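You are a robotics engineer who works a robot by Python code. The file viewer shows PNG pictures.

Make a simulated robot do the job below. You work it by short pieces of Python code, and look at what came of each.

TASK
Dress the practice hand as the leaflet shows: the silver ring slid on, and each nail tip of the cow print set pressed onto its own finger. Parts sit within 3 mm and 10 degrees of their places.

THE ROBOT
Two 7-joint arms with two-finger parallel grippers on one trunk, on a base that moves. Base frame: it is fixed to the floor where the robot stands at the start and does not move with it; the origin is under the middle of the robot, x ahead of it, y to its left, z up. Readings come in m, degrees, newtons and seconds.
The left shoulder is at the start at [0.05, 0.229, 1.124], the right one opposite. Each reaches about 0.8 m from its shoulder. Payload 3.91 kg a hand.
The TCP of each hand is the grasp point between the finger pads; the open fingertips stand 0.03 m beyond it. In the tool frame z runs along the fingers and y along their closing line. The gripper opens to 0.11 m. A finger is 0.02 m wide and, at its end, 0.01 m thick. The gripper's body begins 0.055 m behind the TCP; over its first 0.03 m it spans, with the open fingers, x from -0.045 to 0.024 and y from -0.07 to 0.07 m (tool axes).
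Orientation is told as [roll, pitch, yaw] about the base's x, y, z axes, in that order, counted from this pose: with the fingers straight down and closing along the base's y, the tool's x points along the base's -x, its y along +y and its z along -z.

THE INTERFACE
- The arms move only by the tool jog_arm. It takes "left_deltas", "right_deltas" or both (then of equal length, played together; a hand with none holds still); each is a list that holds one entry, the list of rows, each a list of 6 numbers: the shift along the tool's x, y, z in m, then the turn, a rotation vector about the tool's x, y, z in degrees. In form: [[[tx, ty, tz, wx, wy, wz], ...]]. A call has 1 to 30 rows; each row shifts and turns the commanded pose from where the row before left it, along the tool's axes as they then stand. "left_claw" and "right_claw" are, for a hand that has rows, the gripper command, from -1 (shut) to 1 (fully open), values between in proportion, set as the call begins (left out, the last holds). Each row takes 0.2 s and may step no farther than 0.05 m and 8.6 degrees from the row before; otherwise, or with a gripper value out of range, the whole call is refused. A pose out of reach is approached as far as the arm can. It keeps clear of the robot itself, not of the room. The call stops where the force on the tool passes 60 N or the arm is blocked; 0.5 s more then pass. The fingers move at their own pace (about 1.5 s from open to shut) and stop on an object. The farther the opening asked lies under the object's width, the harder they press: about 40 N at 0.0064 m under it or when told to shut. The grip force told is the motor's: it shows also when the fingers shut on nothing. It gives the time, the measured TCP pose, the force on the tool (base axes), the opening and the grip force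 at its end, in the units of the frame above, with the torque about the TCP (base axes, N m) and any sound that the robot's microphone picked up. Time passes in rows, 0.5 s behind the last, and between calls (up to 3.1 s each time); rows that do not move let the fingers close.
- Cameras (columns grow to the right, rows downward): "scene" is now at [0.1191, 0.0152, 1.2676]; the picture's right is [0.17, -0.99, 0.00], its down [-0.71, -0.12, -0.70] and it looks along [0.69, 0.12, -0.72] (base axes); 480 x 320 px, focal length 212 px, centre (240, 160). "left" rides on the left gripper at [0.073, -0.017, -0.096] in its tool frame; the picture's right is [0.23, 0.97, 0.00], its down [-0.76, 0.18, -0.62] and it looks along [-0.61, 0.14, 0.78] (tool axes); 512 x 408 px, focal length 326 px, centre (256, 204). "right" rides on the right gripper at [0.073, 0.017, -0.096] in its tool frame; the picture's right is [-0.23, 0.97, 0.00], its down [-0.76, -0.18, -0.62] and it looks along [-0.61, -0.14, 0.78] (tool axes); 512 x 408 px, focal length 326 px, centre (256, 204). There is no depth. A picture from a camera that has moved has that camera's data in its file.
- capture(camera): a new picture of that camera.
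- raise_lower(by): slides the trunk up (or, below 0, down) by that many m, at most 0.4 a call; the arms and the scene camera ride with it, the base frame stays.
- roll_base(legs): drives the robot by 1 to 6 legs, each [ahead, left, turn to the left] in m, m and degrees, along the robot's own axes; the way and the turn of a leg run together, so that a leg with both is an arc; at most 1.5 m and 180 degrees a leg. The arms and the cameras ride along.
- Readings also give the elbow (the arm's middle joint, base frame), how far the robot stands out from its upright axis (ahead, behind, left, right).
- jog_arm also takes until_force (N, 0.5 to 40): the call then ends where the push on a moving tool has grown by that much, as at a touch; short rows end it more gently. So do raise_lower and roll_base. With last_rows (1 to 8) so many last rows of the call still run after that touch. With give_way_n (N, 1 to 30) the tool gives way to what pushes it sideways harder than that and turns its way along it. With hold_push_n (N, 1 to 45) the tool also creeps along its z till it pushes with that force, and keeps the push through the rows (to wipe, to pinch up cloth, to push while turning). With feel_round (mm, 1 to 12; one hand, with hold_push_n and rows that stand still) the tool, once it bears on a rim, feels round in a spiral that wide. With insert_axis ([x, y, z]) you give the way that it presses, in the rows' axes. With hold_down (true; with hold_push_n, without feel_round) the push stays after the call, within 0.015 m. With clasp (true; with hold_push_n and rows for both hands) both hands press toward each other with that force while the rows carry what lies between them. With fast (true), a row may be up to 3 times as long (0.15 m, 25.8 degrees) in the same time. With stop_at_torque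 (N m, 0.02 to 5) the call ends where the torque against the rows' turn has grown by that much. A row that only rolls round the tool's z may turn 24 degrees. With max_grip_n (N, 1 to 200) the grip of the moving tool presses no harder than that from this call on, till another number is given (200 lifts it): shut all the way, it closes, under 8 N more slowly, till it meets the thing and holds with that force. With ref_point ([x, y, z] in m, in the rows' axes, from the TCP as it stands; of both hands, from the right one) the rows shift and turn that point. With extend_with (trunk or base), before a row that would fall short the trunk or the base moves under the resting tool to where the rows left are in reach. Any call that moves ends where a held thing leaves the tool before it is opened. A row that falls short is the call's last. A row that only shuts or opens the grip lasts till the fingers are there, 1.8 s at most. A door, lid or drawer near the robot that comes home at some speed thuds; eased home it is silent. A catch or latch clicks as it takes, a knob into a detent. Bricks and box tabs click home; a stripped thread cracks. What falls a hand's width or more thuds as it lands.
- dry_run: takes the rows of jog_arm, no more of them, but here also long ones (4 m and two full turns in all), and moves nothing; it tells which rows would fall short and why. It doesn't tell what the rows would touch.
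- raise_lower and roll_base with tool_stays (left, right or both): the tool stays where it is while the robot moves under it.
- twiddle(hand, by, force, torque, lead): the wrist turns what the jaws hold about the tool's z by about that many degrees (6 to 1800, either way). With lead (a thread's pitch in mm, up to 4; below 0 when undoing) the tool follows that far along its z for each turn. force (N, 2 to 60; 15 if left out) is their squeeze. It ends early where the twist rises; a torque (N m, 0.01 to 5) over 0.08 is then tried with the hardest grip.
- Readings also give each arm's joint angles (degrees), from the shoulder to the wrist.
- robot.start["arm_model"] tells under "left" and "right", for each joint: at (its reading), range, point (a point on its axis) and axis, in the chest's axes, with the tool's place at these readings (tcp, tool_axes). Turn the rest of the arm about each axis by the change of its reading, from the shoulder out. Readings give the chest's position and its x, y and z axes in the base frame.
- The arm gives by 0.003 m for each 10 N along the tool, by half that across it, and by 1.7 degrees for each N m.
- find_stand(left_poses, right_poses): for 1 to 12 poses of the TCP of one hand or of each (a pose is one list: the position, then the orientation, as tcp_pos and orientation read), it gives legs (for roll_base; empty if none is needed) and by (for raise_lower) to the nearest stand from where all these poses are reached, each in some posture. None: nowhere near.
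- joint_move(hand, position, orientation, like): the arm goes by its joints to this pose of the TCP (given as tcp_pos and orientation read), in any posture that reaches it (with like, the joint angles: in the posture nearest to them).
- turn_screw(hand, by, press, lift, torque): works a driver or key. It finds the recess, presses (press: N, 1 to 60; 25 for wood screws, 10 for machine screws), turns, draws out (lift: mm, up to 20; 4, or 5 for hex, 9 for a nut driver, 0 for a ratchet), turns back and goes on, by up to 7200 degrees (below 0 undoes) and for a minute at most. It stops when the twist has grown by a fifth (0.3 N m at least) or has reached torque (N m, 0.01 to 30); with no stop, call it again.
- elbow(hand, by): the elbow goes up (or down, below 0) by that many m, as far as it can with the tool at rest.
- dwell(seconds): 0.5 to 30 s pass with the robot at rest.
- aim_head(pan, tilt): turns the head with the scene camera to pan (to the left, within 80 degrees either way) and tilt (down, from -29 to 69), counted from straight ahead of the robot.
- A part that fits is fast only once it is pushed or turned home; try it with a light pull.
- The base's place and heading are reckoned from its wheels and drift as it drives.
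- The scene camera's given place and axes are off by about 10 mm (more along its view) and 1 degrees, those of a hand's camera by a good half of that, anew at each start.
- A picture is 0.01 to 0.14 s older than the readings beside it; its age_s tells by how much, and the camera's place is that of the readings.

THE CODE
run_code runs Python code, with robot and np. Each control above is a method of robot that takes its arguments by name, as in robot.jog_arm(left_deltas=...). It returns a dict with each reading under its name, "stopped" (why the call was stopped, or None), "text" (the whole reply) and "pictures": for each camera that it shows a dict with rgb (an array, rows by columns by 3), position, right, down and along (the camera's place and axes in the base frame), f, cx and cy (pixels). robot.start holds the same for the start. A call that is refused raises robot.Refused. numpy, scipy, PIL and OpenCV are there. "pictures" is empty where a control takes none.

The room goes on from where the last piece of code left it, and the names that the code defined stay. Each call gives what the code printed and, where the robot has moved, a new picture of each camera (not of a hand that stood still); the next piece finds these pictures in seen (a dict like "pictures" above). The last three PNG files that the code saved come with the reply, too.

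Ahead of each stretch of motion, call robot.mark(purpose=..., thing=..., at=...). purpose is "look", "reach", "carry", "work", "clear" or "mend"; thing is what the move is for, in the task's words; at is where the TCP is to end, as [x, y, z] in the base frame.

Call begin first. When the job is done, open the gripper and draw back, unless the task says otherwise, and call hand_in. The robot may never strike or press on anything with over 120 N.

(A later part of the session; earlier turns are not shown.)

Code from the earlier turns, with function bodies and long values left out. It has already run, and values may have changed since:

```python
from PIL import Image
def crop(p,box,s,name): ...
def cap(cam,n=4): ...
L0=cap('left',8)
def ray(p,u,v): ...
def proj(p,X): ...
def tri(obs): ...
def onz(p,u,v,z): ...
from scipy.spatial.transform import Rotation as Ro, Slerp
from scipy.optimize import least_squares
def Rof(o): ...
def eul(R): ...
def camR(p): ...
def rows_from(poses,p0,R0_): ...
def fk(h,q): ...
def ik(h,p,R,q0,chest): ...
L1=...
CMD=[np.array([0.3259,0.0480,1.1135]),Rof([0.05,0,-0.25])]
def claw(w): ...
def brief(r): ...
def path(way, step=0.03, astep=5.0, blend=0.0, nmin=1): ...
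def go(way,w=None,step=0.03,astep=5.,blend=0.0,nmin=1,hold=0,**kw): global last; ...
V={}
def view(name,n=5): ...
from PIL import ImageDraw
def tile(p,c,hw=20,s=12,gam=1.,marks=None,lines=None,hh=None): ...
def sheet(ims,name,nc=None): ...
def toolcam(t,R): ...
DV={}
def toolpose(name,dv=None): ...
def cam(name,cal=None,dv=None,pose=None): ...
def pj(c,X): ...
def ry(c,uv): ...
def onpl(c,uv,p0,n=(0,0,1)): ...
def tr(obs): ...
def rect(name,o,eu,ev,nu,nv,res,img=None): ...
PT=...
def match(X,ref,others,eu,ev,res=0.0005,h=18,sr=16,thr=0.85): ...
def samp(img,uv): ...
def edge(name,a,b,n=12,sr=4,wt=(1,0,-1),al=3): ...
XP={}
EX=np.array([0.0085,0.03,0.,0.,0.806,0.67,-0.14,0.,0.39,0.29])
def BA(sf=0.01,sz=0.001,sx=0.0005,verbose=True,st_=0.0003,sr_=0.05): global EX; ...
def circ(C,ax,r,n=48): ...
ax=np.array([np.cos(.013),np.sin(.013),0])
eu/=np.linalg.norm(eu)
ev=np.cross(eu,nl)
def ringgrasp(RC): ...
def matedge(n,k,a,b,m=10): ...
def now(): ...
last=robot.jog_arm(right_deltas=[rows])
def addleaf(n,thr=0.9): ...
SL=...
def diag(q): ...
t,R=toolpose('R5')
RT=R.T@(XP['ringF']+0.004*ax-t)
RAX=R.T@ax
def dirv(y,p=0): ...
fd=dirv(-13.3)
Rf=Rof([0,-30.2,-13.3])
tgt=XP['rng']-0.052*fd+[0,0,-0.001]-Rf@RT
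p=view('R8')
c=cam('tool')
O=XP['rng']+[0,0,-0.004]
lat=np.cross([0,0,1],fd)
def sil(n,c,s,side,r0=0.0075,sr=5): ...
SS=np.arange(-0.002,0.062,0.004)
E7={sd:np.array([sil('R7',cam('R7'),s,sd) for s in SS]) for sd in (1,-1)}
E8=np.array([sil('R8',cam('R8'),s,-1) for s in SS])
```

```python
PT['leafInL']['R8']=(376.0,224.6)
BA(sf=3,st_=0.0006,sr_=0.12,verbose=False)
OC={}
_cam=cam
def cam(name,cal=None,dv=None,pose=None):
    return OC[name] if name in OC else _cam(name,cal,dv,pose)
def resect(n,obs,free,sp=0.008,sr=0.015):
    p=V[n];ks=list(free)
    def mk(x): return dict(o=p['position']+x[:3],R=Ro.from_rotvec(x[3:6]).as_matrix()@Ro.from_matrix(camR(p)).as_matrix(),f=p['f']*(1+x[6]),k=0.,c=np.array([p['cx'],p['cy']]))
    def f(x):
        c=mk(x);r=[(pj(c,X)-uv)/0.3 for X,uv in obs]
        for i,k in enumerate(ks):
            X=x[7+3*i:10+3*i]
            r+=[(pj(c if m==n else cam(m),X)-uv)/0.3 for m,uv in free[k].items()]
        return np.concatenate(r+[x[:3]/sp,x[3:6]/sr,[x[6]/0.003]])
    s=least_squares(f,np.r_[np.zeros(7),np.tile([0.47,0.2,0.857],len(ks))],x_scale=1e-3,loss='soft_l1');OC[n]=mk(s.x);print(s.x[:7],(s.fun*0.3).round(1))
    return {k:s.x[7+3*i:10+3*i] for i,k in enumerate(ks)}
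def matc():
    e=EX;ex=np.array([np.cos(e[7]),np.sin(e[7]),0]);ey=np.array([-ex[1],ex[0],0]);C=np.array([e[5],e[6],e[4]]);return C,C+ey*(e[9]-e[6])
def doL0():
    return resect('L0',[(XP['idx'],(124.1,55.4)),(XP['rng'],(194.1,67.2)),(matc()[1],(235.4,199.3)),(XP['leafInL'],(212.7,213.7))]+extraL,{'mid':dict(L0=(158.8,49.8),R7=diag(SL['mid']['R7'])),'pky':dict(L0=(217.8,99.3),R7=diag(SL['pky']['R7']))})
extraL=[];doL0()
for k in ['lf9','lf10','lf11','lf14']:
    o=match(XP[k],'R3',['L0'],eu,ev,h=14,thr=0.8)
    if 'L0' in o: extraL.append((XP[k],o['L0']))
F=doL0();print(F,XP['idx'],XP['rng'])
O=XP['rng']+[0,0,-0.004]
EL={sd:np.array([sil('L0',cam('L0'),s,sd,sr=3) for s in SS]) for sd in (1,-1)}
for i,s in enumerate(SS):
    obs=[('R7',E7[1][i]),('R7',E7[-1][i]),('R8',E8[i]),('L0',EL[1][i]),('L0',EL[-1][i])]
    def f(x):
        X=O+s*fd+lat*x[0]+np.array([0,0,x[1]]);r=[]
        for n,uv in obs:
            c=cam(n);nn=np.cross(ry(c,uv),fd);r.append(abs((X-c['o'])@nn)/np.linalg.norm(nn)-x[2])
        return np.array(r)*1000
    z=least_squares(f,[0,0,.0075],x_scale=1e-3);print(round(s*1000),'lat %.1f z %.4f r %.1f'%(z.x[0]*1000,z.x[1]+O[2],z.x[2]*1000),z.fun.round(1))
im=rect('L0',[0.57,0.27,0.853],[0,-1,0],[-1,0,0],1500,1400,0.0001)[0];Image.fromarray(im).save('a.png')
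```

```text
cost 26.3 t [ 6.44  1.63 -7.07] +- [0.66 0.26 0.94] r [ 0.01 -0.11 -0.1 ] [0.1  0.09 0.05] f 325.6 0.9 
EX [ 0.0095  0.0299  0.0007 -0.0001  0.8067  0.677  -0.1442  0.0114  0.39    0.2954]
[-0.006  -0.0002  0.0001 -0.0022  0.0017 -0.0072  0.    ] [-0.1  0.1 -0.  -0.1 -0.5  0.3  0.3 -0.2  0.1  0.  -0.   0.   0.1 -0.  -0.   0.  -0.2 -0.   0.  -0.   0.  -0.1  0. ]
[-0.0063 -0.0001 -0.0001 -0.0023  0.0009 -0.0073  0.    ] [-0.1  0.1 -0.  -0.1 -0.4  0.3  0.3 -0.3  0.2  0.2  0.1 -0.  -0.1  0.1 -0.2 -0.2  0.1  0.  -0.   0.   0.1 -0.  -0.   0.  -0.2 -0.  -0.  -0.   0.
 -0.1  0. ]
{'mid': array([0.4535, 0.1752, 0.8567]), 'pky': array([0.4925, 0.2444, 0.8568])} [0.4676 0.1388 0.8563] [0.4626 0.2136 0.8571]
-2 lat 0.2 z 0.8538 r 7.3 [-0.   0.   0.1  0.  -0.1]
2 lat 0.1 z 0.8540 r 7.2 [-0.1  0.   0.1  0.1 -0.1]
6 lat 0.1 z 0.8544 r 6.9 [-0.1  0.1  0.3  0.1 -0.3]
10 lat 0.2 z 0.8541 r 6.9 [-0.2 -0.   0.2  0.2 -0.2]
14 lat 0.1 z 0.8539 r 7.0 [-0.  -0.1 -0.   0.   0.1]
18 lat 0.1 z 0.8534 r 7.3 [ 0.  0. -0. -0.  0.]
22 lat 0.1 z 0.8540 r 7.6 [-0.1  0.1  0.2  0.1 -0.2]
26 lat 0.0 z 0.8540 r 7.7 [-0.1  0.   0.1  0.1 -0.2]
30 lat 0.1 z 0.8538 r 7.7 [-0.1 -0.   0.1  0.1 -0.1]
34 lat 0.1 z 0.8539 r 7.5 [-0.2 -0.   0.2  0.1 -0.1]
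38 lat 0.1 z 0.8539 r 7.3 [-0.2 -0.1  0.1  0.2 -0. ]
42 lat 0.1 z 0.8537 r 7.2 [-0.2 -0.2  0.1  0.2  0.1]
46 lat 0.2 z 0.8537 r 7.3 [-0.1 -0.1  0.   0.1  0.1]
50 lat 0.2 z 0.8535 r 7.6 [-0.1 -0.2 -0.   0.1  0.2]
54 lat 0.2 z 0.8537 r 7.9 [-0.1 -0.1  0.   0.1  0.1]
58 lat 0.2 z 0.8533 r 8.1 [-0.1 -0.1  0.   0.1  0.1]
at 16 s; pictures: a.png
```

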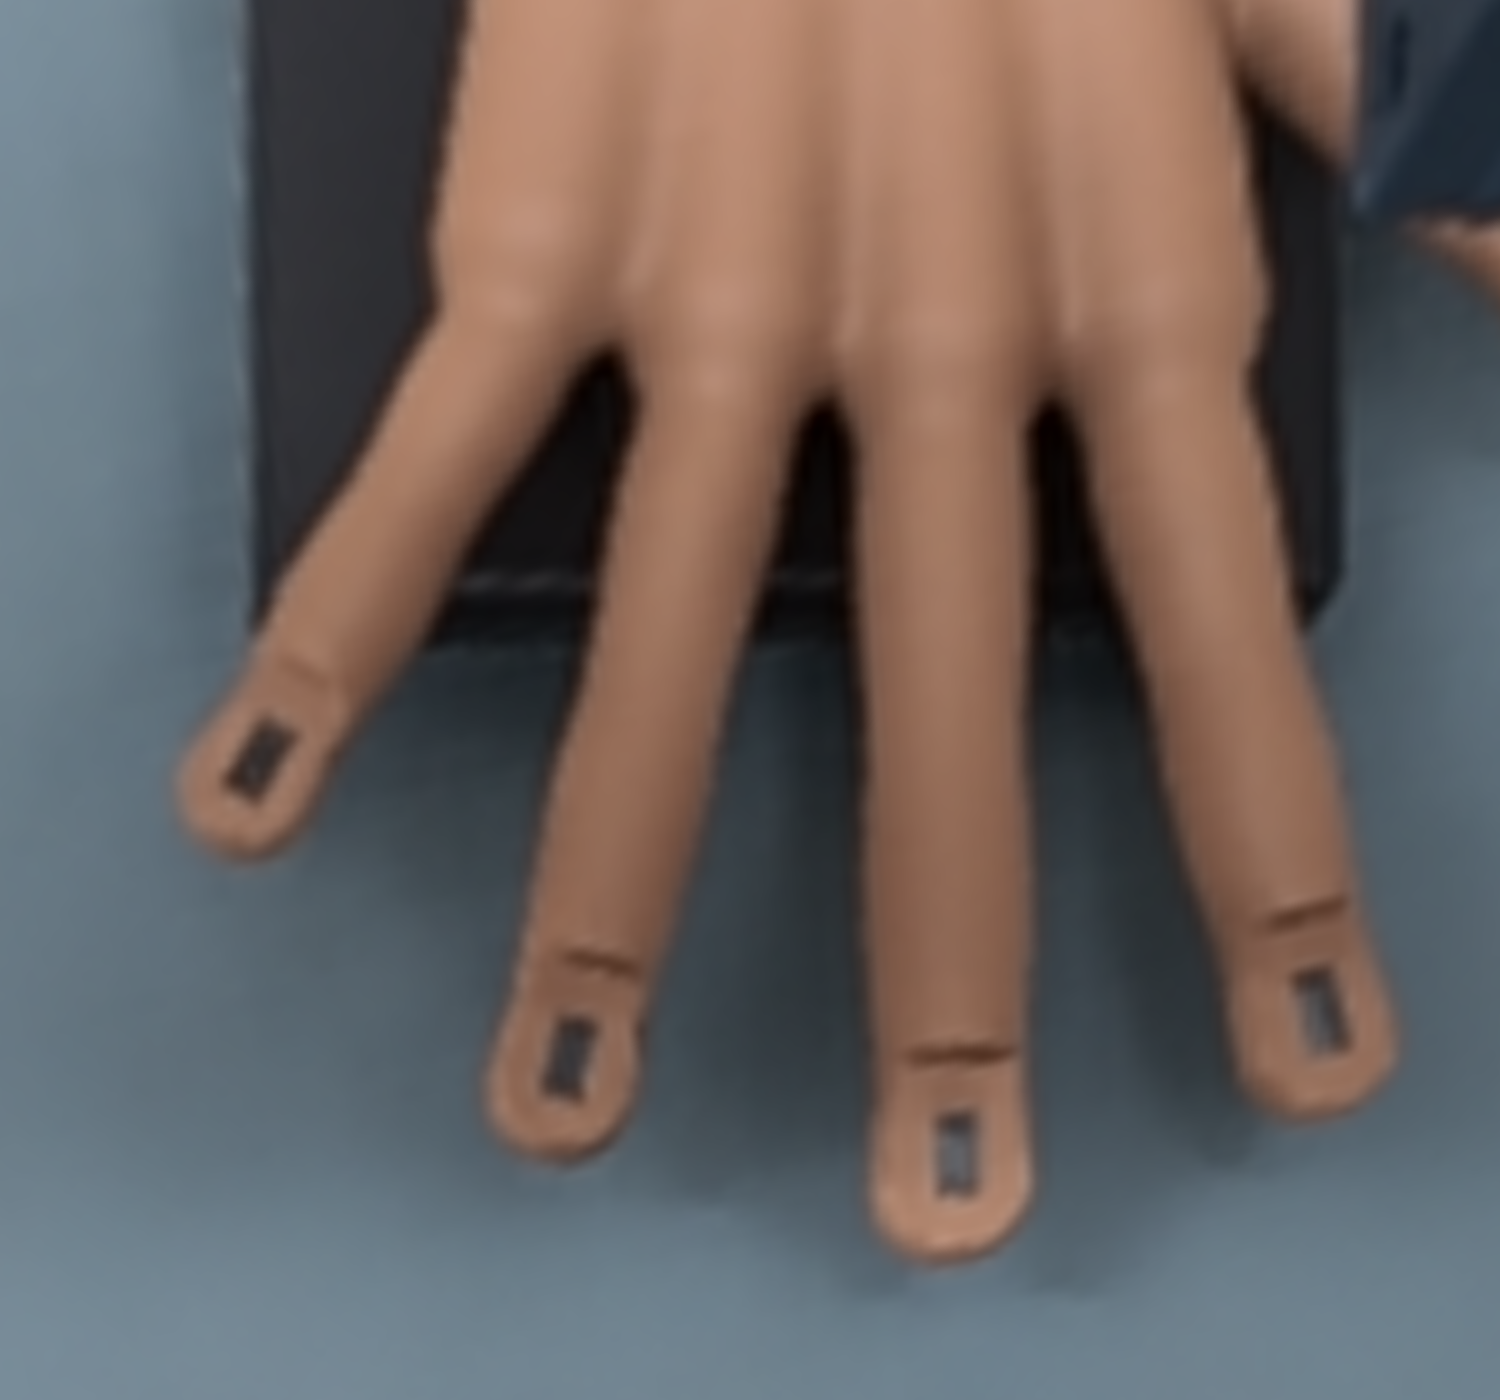

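```python
AX0=np.array([XP['rng'][0],XP['rng'][1],0.8539])+lat*0.0001
def ringrel(t,R):
    d=t+R@RT-AX0;return np.array([d@fd,d@lat,d[2]])*1000
t,R=toolpose('R8');off=t+R@RT-(CMD[0]+CMD[1]@RT);print(ringrel(t,R),off)
tgt=AX0-0.019*fd-Rf@RT-off*0.7
robot.mark(purpose='carry',thing='silver ring',at=tgt.tolist())
go([(tgt,Rf)],step=0.01)
print(ringrel(*now()));p=view('R9')
sheet([tile(V['R9'],(262,205),50,10,0.8,hh=60,marks=[pj(cam('R9'),XP['rng'])])],'b.png')
```

```text
[-52.7414   0.1747   2.9018] [ 0.      0.0007 -0.    ]
t 16.9 stop None | tcp [0.4243, 0.2223, 0.873] [0.2, -30.1, -13.1] F [-0.4, 0.1, -1.2] T [-0.02, 0.03, -0.01] open 0.0228 gf 12.3
    {"right joints allow a turn about the tool's z of": [270.0, -120.0]}
   cmd [0.4253 0.222  0.8718] [  0.  -30.2 -13.3]
   now [0.4251 0.2213 0.873 ] [  0.14 -30.11 -13.1 ] err [-0.2 -0.6  1.2] [0.14 0.09 0.2 ]
[-18.941   -1.0398   1.2045]
mount rd [ 0.0721  0.0164 -0.0955] cmd [ 0.0723  0.0157 -0.0973]
at 17 s; pictures: scene, right, b.png
```

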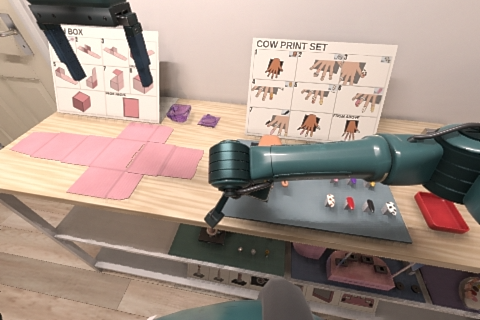

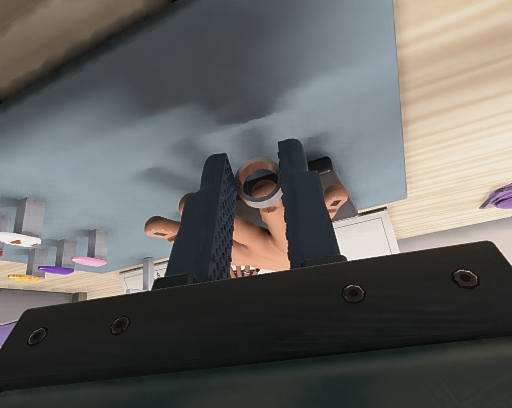

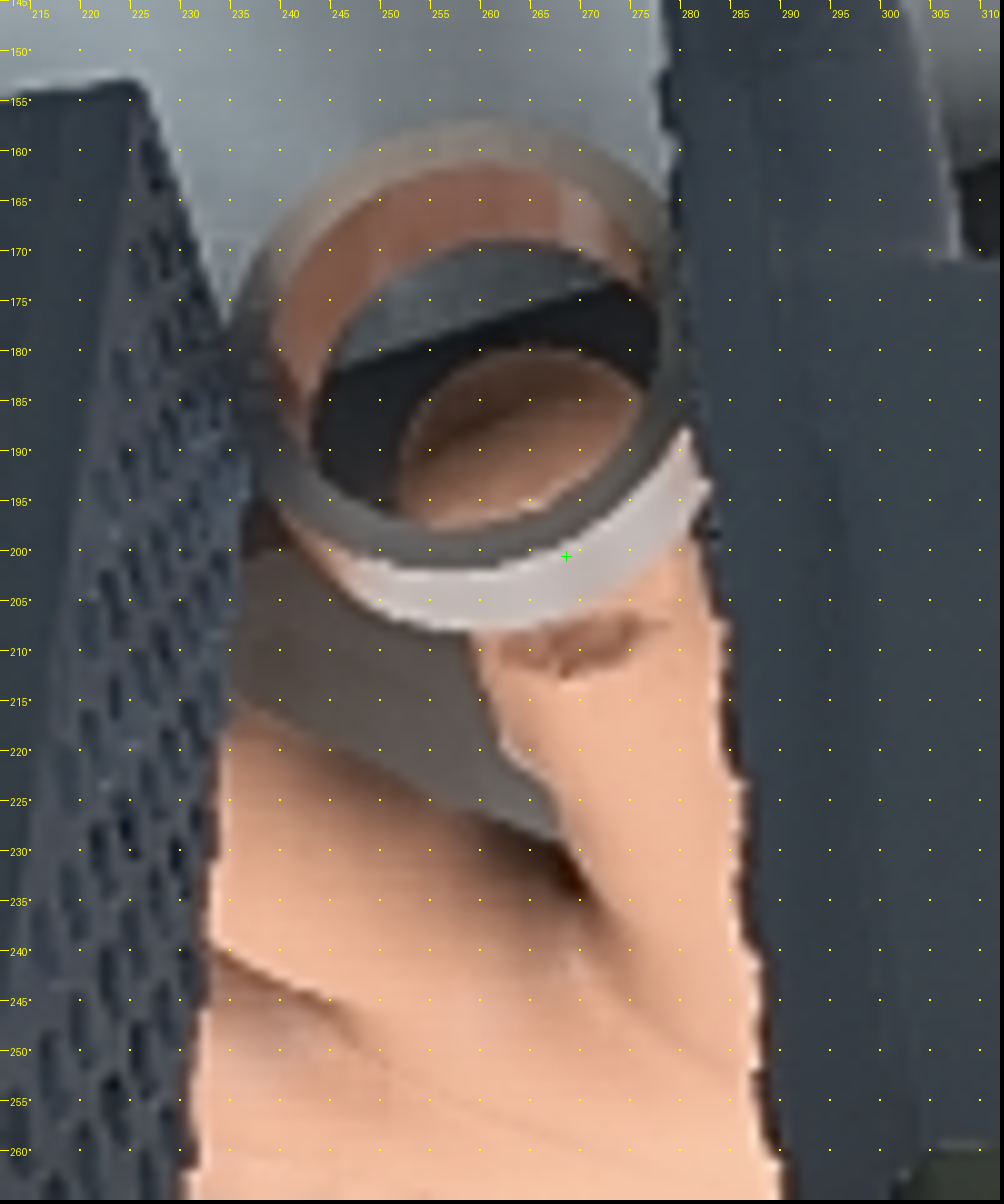

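```python
XP['mid']=F['mid'];XP['pky']=F['pky']
def matlines(n,segs):
    out=[]
    e=EX;ex=np.array([np.cos(e[7]),np.sin(e[7]),0]);ey=np.array([-ex[1],ex[0],0]);C=np.array([e[5],e[6],e[4]])
    for k,a,b in segs:
        P,d={'far':(C,ey),'right':(C,ex),'left':(C+ey*(e[9]-e[6]),ex)}[k]
        c=cam(n);ab=[pj(c,P+d*((onpl(c,q,e[4])-P)@d)) for q in (a,b)];out.append((P,d,edge(n,*ab,4)))
    return out
def locate(n,pts,lines=(),sp=0.0008,sr=0.12):
    def f(x):
        c=cam(n,dv=x);r=[(pj(c,X)-uv)/0.3 for X,uv in pts]
        for P,d,uv in lines:
            nn=np.cross(P-c['o'],d);nn/=np.linalg.norm(nn);r.append(ry(c,uv)@nn*326/0.5)
        return np.concatenate(r+[x[:3]/sp,x[3:]/np.radians(sr)])
    s=least_squares(f,np.zeros(6),x_scale=1e-3,loss='soft_l1');DV[n]=s.x;print('loc',(s.x[:3]*1000).round(2),np.degrees(s.x[3:]).round(2),(s.fun[:-6]*.3).round(1));return toolpose(n)
def hm(X,ref,n,thr=0.8,h=20,res=0.00025):
    o=match(X,ref,[n],[1,0,0],[0,1,0],res=res,h=h,sr=16,thr=thr);return [(X,o[n])] if n in o else []
pts=hm(XP['idx'],'R7','R9')+hm(XP['pky'],'R7','R9');print(pts)
t,R=locate('R9',pts,matlines('R9',[('left',(394,8),(406,190)),('far',(400,200),(362,209))]));print(ringrel(t,R))
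c=cam('R9')
sheet([tile(V['R9'],pj(c,XP[k]),16,12,marks=[pj(c,XP[k])],lines=[pj(c,circ(AX0-0.003*fd,AX0-0.003*fd-c['o'],.0074))]) for k in ['idx','pky']]+[tile(V['R9'],(265,195),20,12,lines=[pj(c,circ(AX0-0.003*fd,AX0-0.003*fd-c['o'],.0074))])],'a.png')
```

```text
[(array([0.4676, 0.1388, 0.8563]), (np.float64(160.17963880936), np.float64(234.26318329193649))), (array([0.4925, 0.2444, 0.8568]), (np.float64(335.4592677873765), np.float64(203.16616835835566)))]
loc [-0.03  0.95 -0.39] [ 0.14 -0.05  0.01] [-0.  -0.3  0.1  0.1 -0.1 -0.   0.1  0.   0.1  0.  -0.1 -0.1]
[-19.1871  -0.0772   0.8192]
at 17 s; pictures: a.png
```

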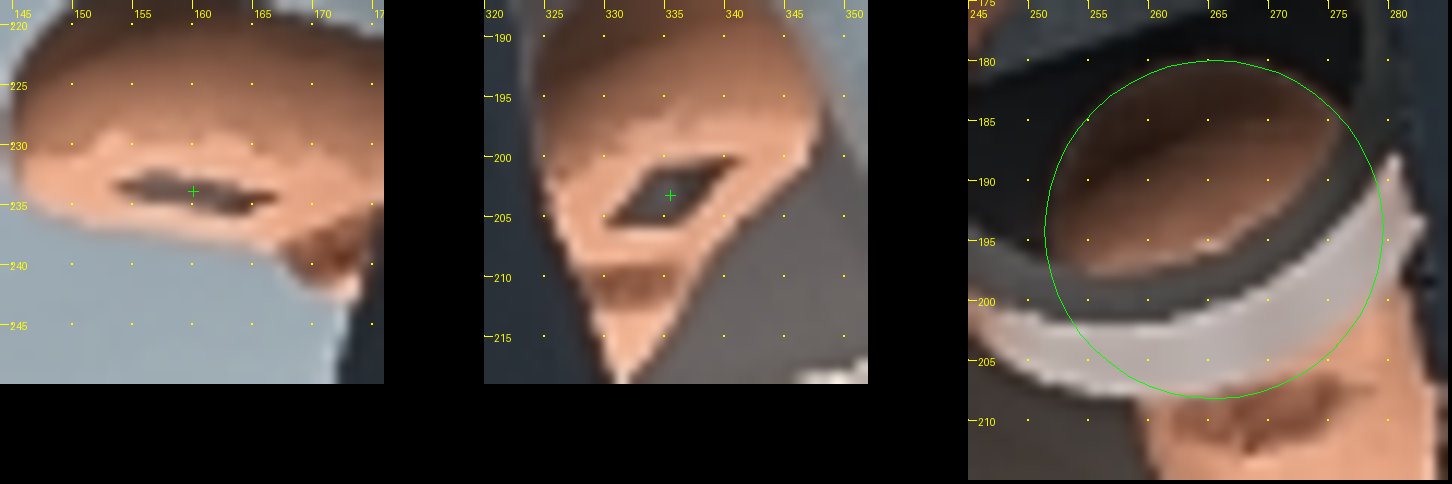

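```python
c0=CMD[0].copy();e=c0+fd*0.052+[0,0,-0.0007]
robot.mark(purpose='work',thing='silver ring',at=e.tolist())
go([(c0+fd*0.005+[0,0,-0.0007],Rf),(e,Rf)],step=0.005,until_force=4)
print(ringrel(*now()));p=view('R10')
pts=sum([hm(XP[k],'R7','R10') for k in ['idx','mid','rng','pky']],[]);print(len(pts))
t,R=locate('R10',pts);print(ringrel(t,R))
sheet([tile(V['R10'],(255,160),70,7,0.8,hh=80,marks=[pj(cam('R10'),XP['rng'])])],'b.png')
```

```text
t 20.0 stop None | tcp [0.4761, 0.2108, 0.8711] [0.2, -30.1, -13.1] F [0.4, 0.1, -0.2] T [-0.02, -0.03, 0.01] open 0.0228 gf 12.1
    {"right joints allow a turn about the tool's z of": [270.0, -110.0]}
   cmd [0.4759 0.21   0.8711] [  0.  -30.2 -13.3]
   now [0.476  0.21   0.8719] [  0.08 -30.11 -13.05] err [0.1 0.  0.7] [0.08 0.09 0.25]
[33.201  -0.3504  0.0259]
mount rd [ 0.0726  0.0163 -0.0966] cmd [ 0.0724  0.0164 -0.0968]
4
loc [-0.46  0.35 -0.6 ] [ 0.23 -0.02 -0.  ] [-0.  -0.2  0.2 -0.1 -1.   0.2  0.3  0.1]
[32.6593 -0.0496 -0.5858]
at 20 s; pictures: scene, right, b.png
```

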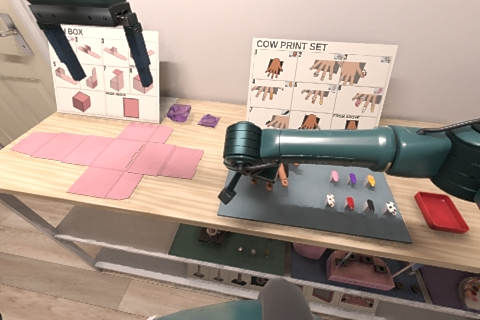

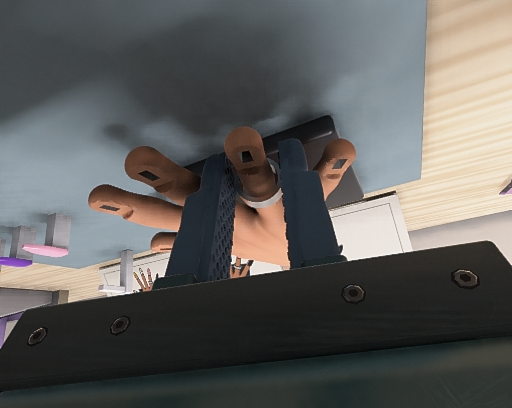

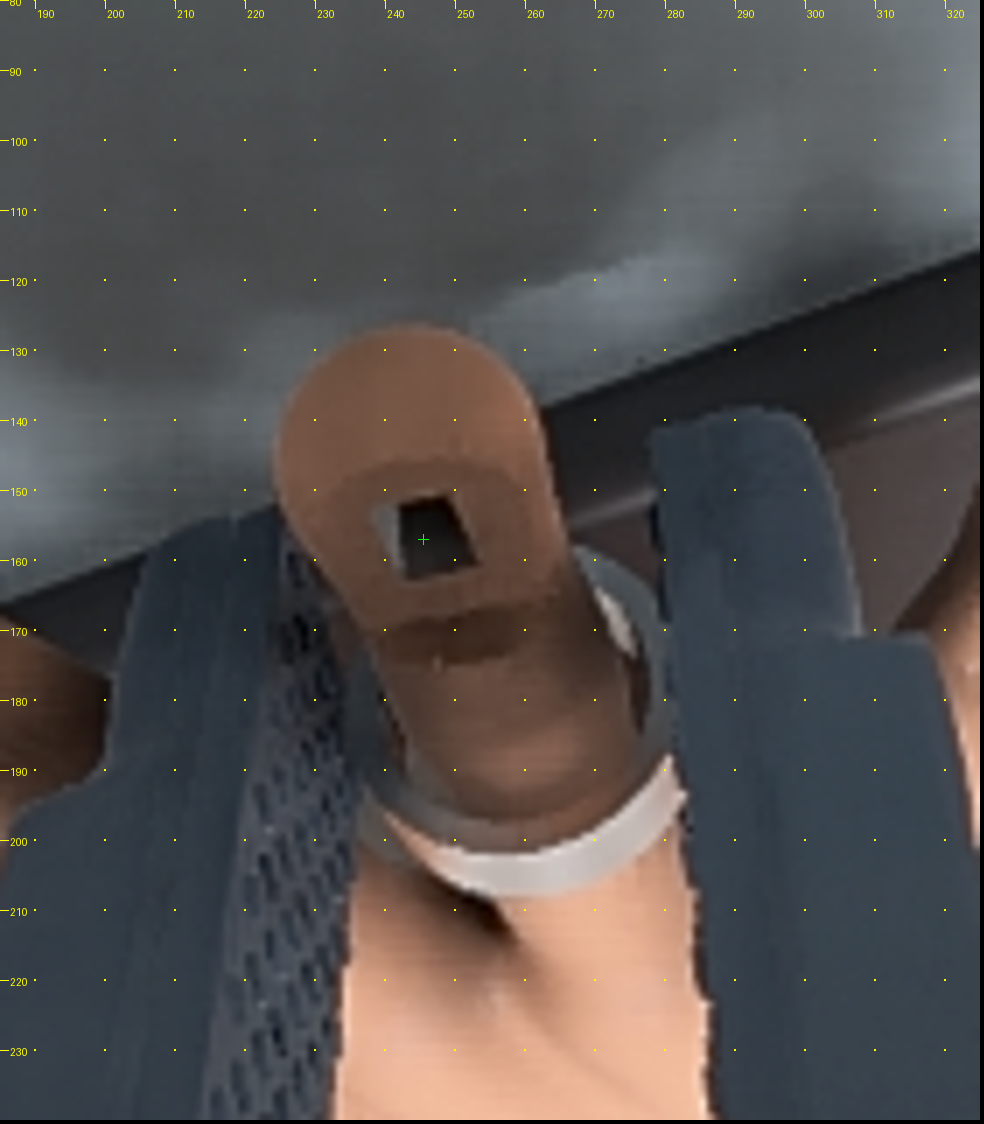

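```python
c0=CMD[0].copy();e=c0+fd*0.0095+[0,0,0.0003]+lat*0.0003
robot.mark(purpose='work',thing='silver ring',at=e.tolist())
go([(e,Rf)],step=0.0015,until_force=4,hold=2);print(last['text'][-400:])
print(ringrel(*now()));p=view('R11')
pts=sum([hm(XP[k],'R10','R11') for k in ['idx','mid','rng','pky']],[]);print(len(pts))
t,R=locate('R11',pts);print(ringrel(t,R))
sheet([tile(V['R11'],(255,160),70,7,0.8,hh=80,marks=[pj(cam('R11'),XP['rng'])])],'b.png')
```

```text
t 22.4 stop stopped in row 9 (right hand): the force on the tool changed by as much as was asked; the commanded pose now lies on the row's line, as far along as the tool got | tcp [0.4821, 0.2096, 0.8697] [0.0, -30.1, -13.3] F [-0.3, 0.6, -0.3] T [0.02, 0.02, 0.01] open 0.0227 gf 12.5
    {"right joints allow a turn about the tool's z of": [270.0, -110.0], 'stopped in row 9 (right hand)': "the force on the tool changed by as much as was asked; the commanded pose now lies on the row's line, as far along as the tool got"}
   cmd [0.4821 0.2096 0.8697] [  0.  -30.2 -13.3]
0.159]
robot x, y, heading: [-0.0017, 0.1802, -0.1]
stands out: [0.51, 0.295, 0.522, 0.296]
chest position: [0.0004, 0.1818, 1.1225]
chest axes: [[1.0, -0.0046, 0.0001], [0.0046, 1.0, 0.0], [-0.0001, 0.0, 1.0]]
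head pan, tilt: [9.6, 45.9]
stopped in row 9 (right hand): the force on the tool changed by as much as was asked; the commanded pose now lies on the row's line, as far along as the tool got
   now [0.483  0.2102 0.8704] [  0.   -30.12 -13.36] err [0.9 0.6 0.7] [ 0.    0.08 -0.06]
[39.9409  1.2245 -1.4197]
mount rd [ 0.072   0.0178 -0.0962] cmd [ 0.0719  0.0178 -0.0963]
4
loc [-0.07 -0.13  0.59] [ 0.07 -0.01  0.05] [ 0.1 -0.1 -0.1  0.1 -0.3 -0.   0.2  0.1]
[39.8994  1.1257 -0.8303]
at 22 s; pictures: scene, right, b.png
```

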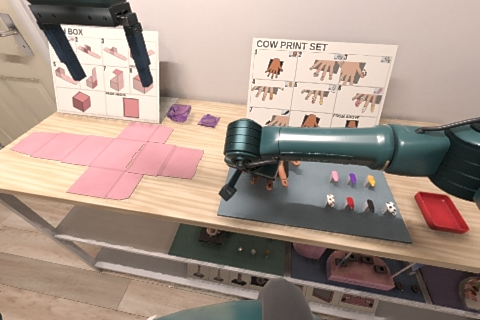

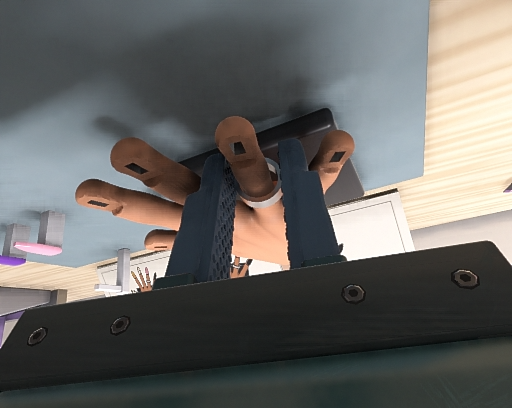

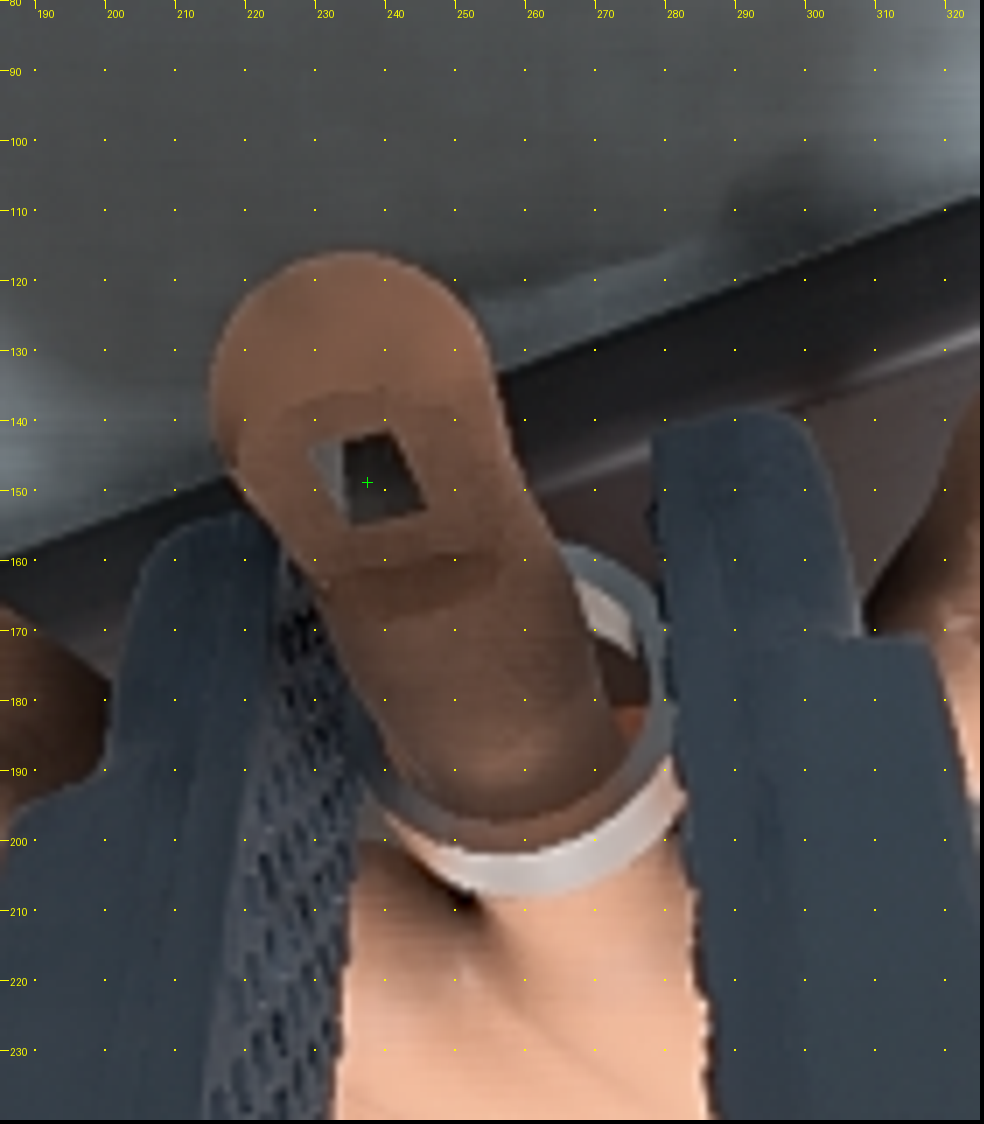

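```python
print(last['text'])
Lp=np.array([XP[k] for k in XP if k.startswith('lf') or k.startswith('leafIn')]);cL=Lp.mean(0);nl=np.linalg.svd(Lp-cL)[2][2];nl*=np.sign(nl[2])
eu=np.cross([0,0,1],nl);eu/=np.linalg.norm(eu);ev=np.cross(eu,nl)
cc=(XP['lf3']+XP['lf4'])/2;cc-=nl*((cc-cL)@nl)
A=np.mean([rect(n,cc-0.028*eu-0.012*ev,eu,ev,1000,1000,0.00005)[0].astype(float) for n in ['R3','R4']],0).astype(np.uint8)
B=rect('R5',cc-0.028*eu-0.012*ev,eu,ev,1000,1000,0.00005)[0]
sheet([Image.fromarray(A),Image.fromarray(B)],'a.png')
c4=onpl(cam('R2'),(460,203),cL,nl)
sheet([Image.fromarray(rect('R2',c4-0.05*eu-0.03*ev,eu,ev,1250,750,0.00008)[0]),Image.fromarray(rect('L0',XP['lf9']-0.05*eu-0.03*ev,eu,ev,1250,850,0.00008)[0])],'b.png',1)
```

```text
time: 22.4
left_tcp_pos: [0.423, 0.4547, 1.1348]
left_orientation: [0.0, -0.2, -0.1]
left_contact_force: [0.6, 0.4, -0.6]
left_ft_torque: [0.0, 0.0, -0.02]
left_opening: 0.1101
left_gripper_force: 0.1
left_joint angles: [-32.1, 132.4, 49.1, 99.4, 125.7, -91.7, 38.7]
left_elbow: [0.1801, 0.6289, 1.3022]
right_tcp_pos: [0.4821, 0.2096, 0.8697]
right_orientation: [0.0, -30.1, -13.3]
right_contact_force: [-0.3, 0.6, -0.3]
right_ft_torque: [0.02, 0.02, 0.01]
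right_opening: 0.0227
right_gripper_force: 12.5
right_joint angles: [82.2, 6.5, -97.4, 92.9, -127.8, 88.4, -77.0]
right_elbow: [0.3582, -0.0628, 1.0806]
right joints allow a turn about the tool's z of: [270.0, -110.0]
trunk travel left (down, up): [-0.344, 0.159]
robot x, y, heading: [-0.0017, 0.1802, -0.1]
stands out: [0.51, 0.295, 0.522, 0.296]
chest position: [0.0004, 0.1818, 1.1225]
chest axes: [[1.0, -0.0046, 0.0001], [0.0046, 1.0, 0.0], [-0.0001, 0.0, 1.0]]
head pan, tilt: [9.6, 45.9]
stopped in row 9 (right hand): the force on the tool changed by as much as was asked; the commanded pose now lies on the row's line, as far along as the tool got
at 22 s; pictures: b.png
```

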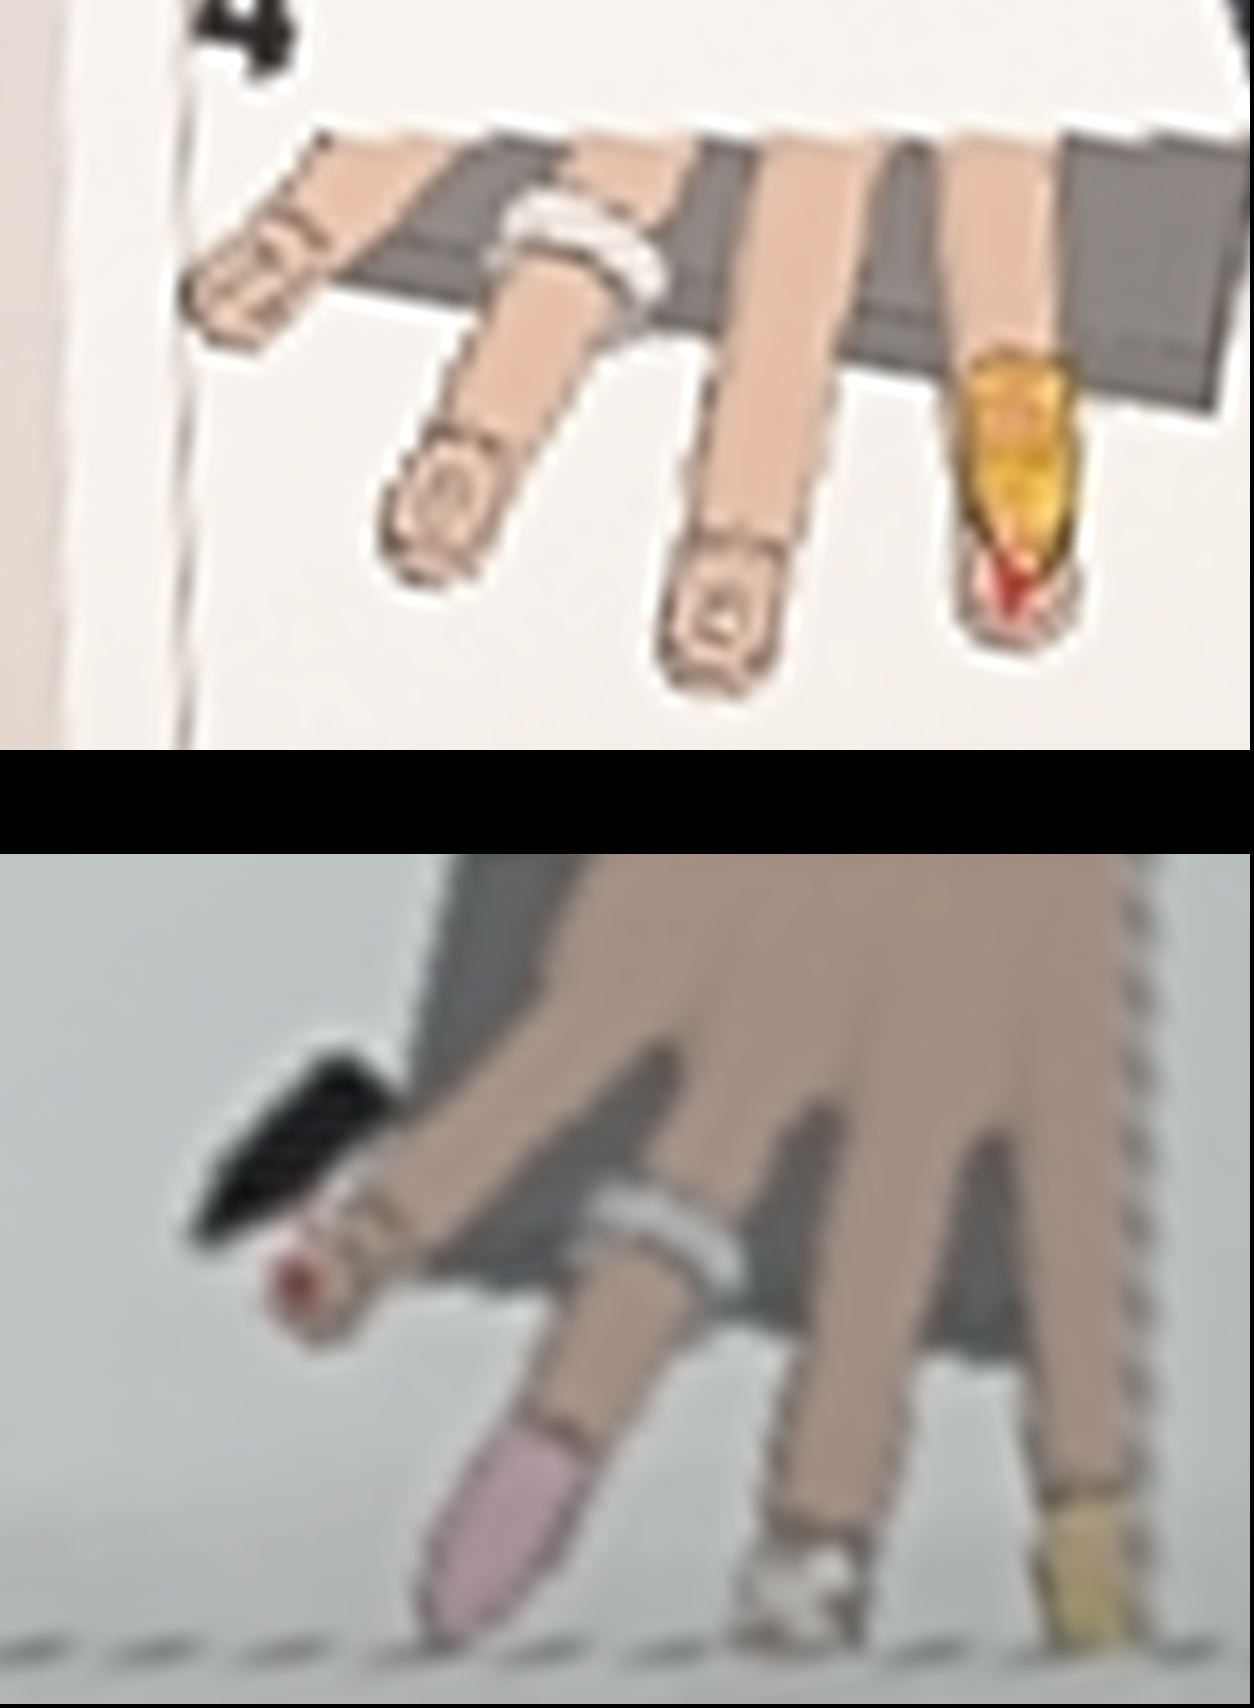

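View /workdir/runs/start0/a.png

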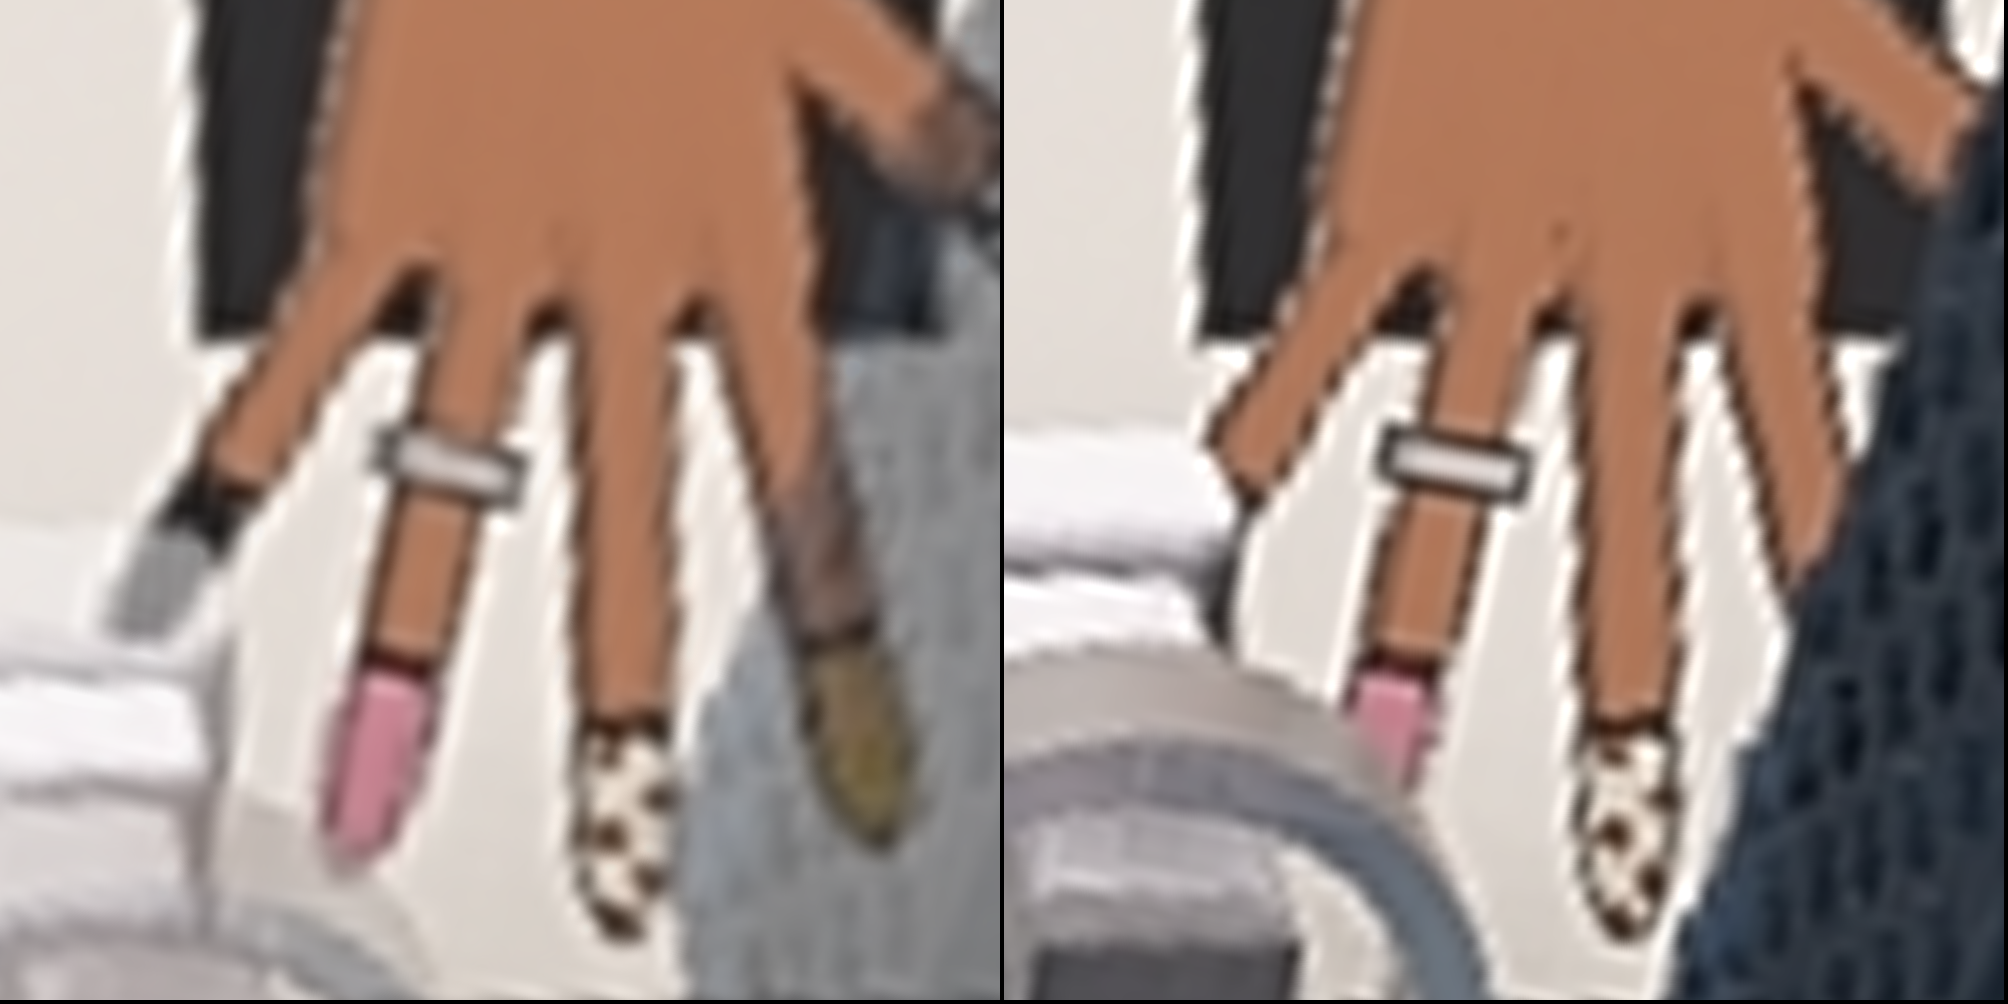

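```python
img4=rect('R2',c4-0.05*eu-0.03*ev,eu,ev,1250,750,0.00008)[0]
YAW=dict(idx=14.65,mid=0.65,rng=-13.35,pky=-29.35)
P3=[XP['pky'],XP['rng'],XP['mid']];P2=[(252,276),(447,495),(720,610)]
for k,uv in [('idx',(1017,592)),('mid',(719,636)),('rng',(436,528)),('pky',(238,300))]:
    P3.append(XP[k]-0.003*dirv(YAW[k])+[0,0,-0.0033]);P2.append(uv)
P3=np.array(P3);P2=np.array(P2,float)
def op(x,X):
    az,el,s=x[:3];r=np.array([np.sin(az),-np.cos(az),0]);d=-np.array([np.cos(az)*np.sin(el),np.sin(az)*np.sin(el),np.cos(el)])
    return np.stack([(X-XP['rng'])@r,(X-XP['rng'])@d],-1)*s*1000+x[3:5]
s=least_squares(lambda x:(op(x,P3)-P2).ravel(),[0.2,1.,7,447,495]);print(np.degrees(s.x[:2]),s.x[2:],s.fun.round(1))
ims=[]
for sv in (0.040,0.0415,0.043):
    im=Image.fromarray(img4);d=ImageDraw.Draw(im)
    for o,col in ((-.004,(0,255,0)),(.004,(0,0,255))): d.line([tuple(q) for q in op(s.x,circ(AX0+fd*(sv+o),fd,.0114))],fill=col)
    ims.append(im.crop((430,130,730,400)).resize((600,540),Image.BICUBIC))
sheet(ims,'c.png')
```

```text
[10.535  57.7973] [  7.6826 444.3395 498.859 ] [ 1.9 -3.2 -2.7  3.9  1.6 -5.2  0.6 -0.3 -1.4  1.5 -1.   2.2  1.1  1.2]
at 22 s; pictures: c.png
```

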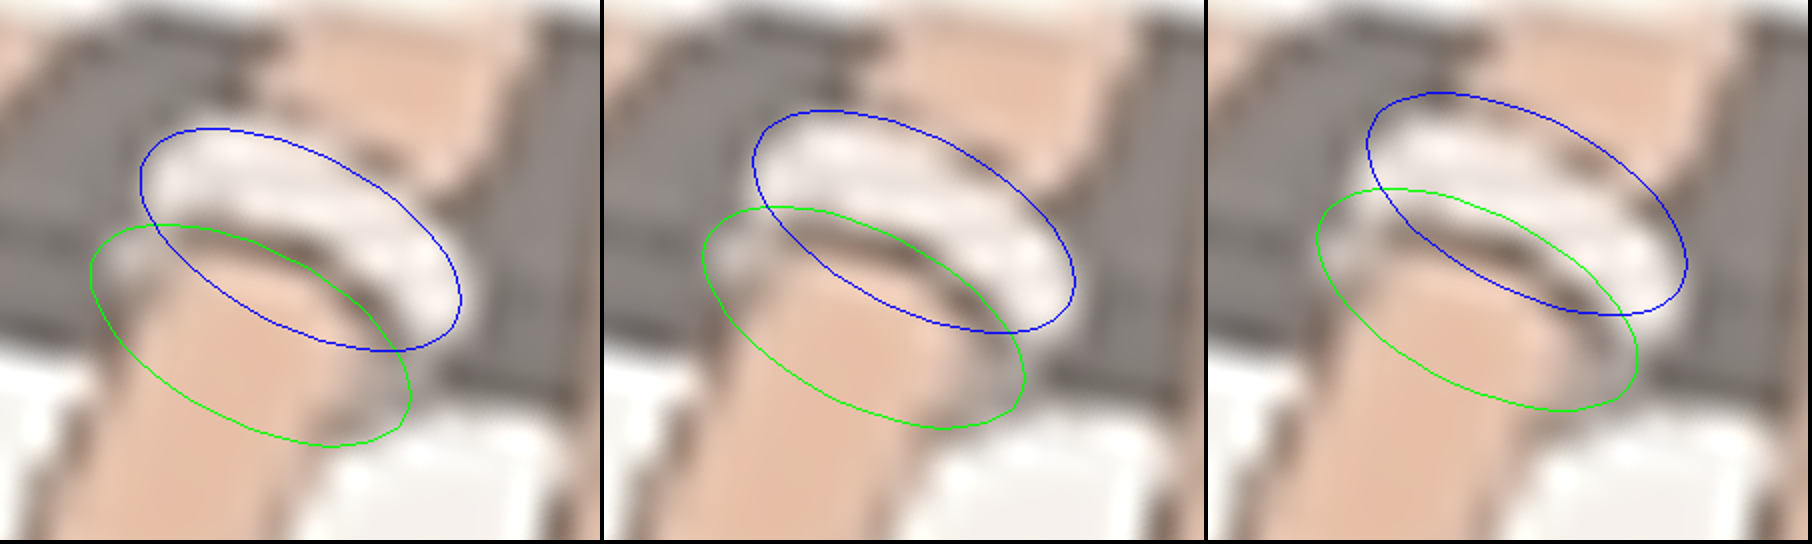

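```python
CMD[0]=toolpose('R11')[0]
e=CMD[0]+fd*0.002
robot.mark(purpose='work',thing='silver ring',at=e.tolist())
go([(e,Rf)],step=0.001,hold=4)
Fm=np.array(last['right_mean force']);print('F along,lat,z',Fm@fd,Fm@lat,Fm[2])
print(ringrel(*now()));p=view('R12')
pts=sum([hm(XP[k],'R10','R12') for k in ['idx','mid','rng','pky']],[]);print(len(pts))
t,R=locate('R12',pts);print(ringrel(t,R))
sheet([tile(V['R12'],(255,160),70,7,0.8,hh=80,marks=[pj(cam('R12'),XP['rng'])])],'b.png')
```

```text
t 23.8 stop None | tcp [0.4822, 0.2096, 0.8698] [0.0, -29.8, -13.3] F [-4.2, 1.5, 0.5] T [0.01, 0.06, -0.01] open 0.0227 gf 11.8
    {'left_mean force': [0.33, -0.01, -0.14], 'right_mean force': [-4.89, 0.51, 0.1], "right joints allow a turn about the tool's z of": [270.0, -100.0]}
   cmd [0.4849 0.2096 0.871 ] [  0.  -30.2 -13.3]
F along,lat,z -4.876170053845894 -0.6286219897335156 0.1
   now [0.4829 0.2102 0.8717] [ -0.02 -29.9  -13.25] err [-2.   0.6  0.7] [-0.02  0.3   0.05]
[39.7632  1.2307 -0.2248]
mount rd [ 0.0718  0.0176 -0.0972] cmd [ 0.074  0.017 -0.098]
4
loc [ 0.14 -0.12 -0.58] [ 0.06 -0.    0.  ] [-0.  -0.2  0.1  0.1 -0.1  0.   0.1  0. ]
[39.9244  1.1647 -0.8061]
at 24 s; pictures: scene, b.png
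```

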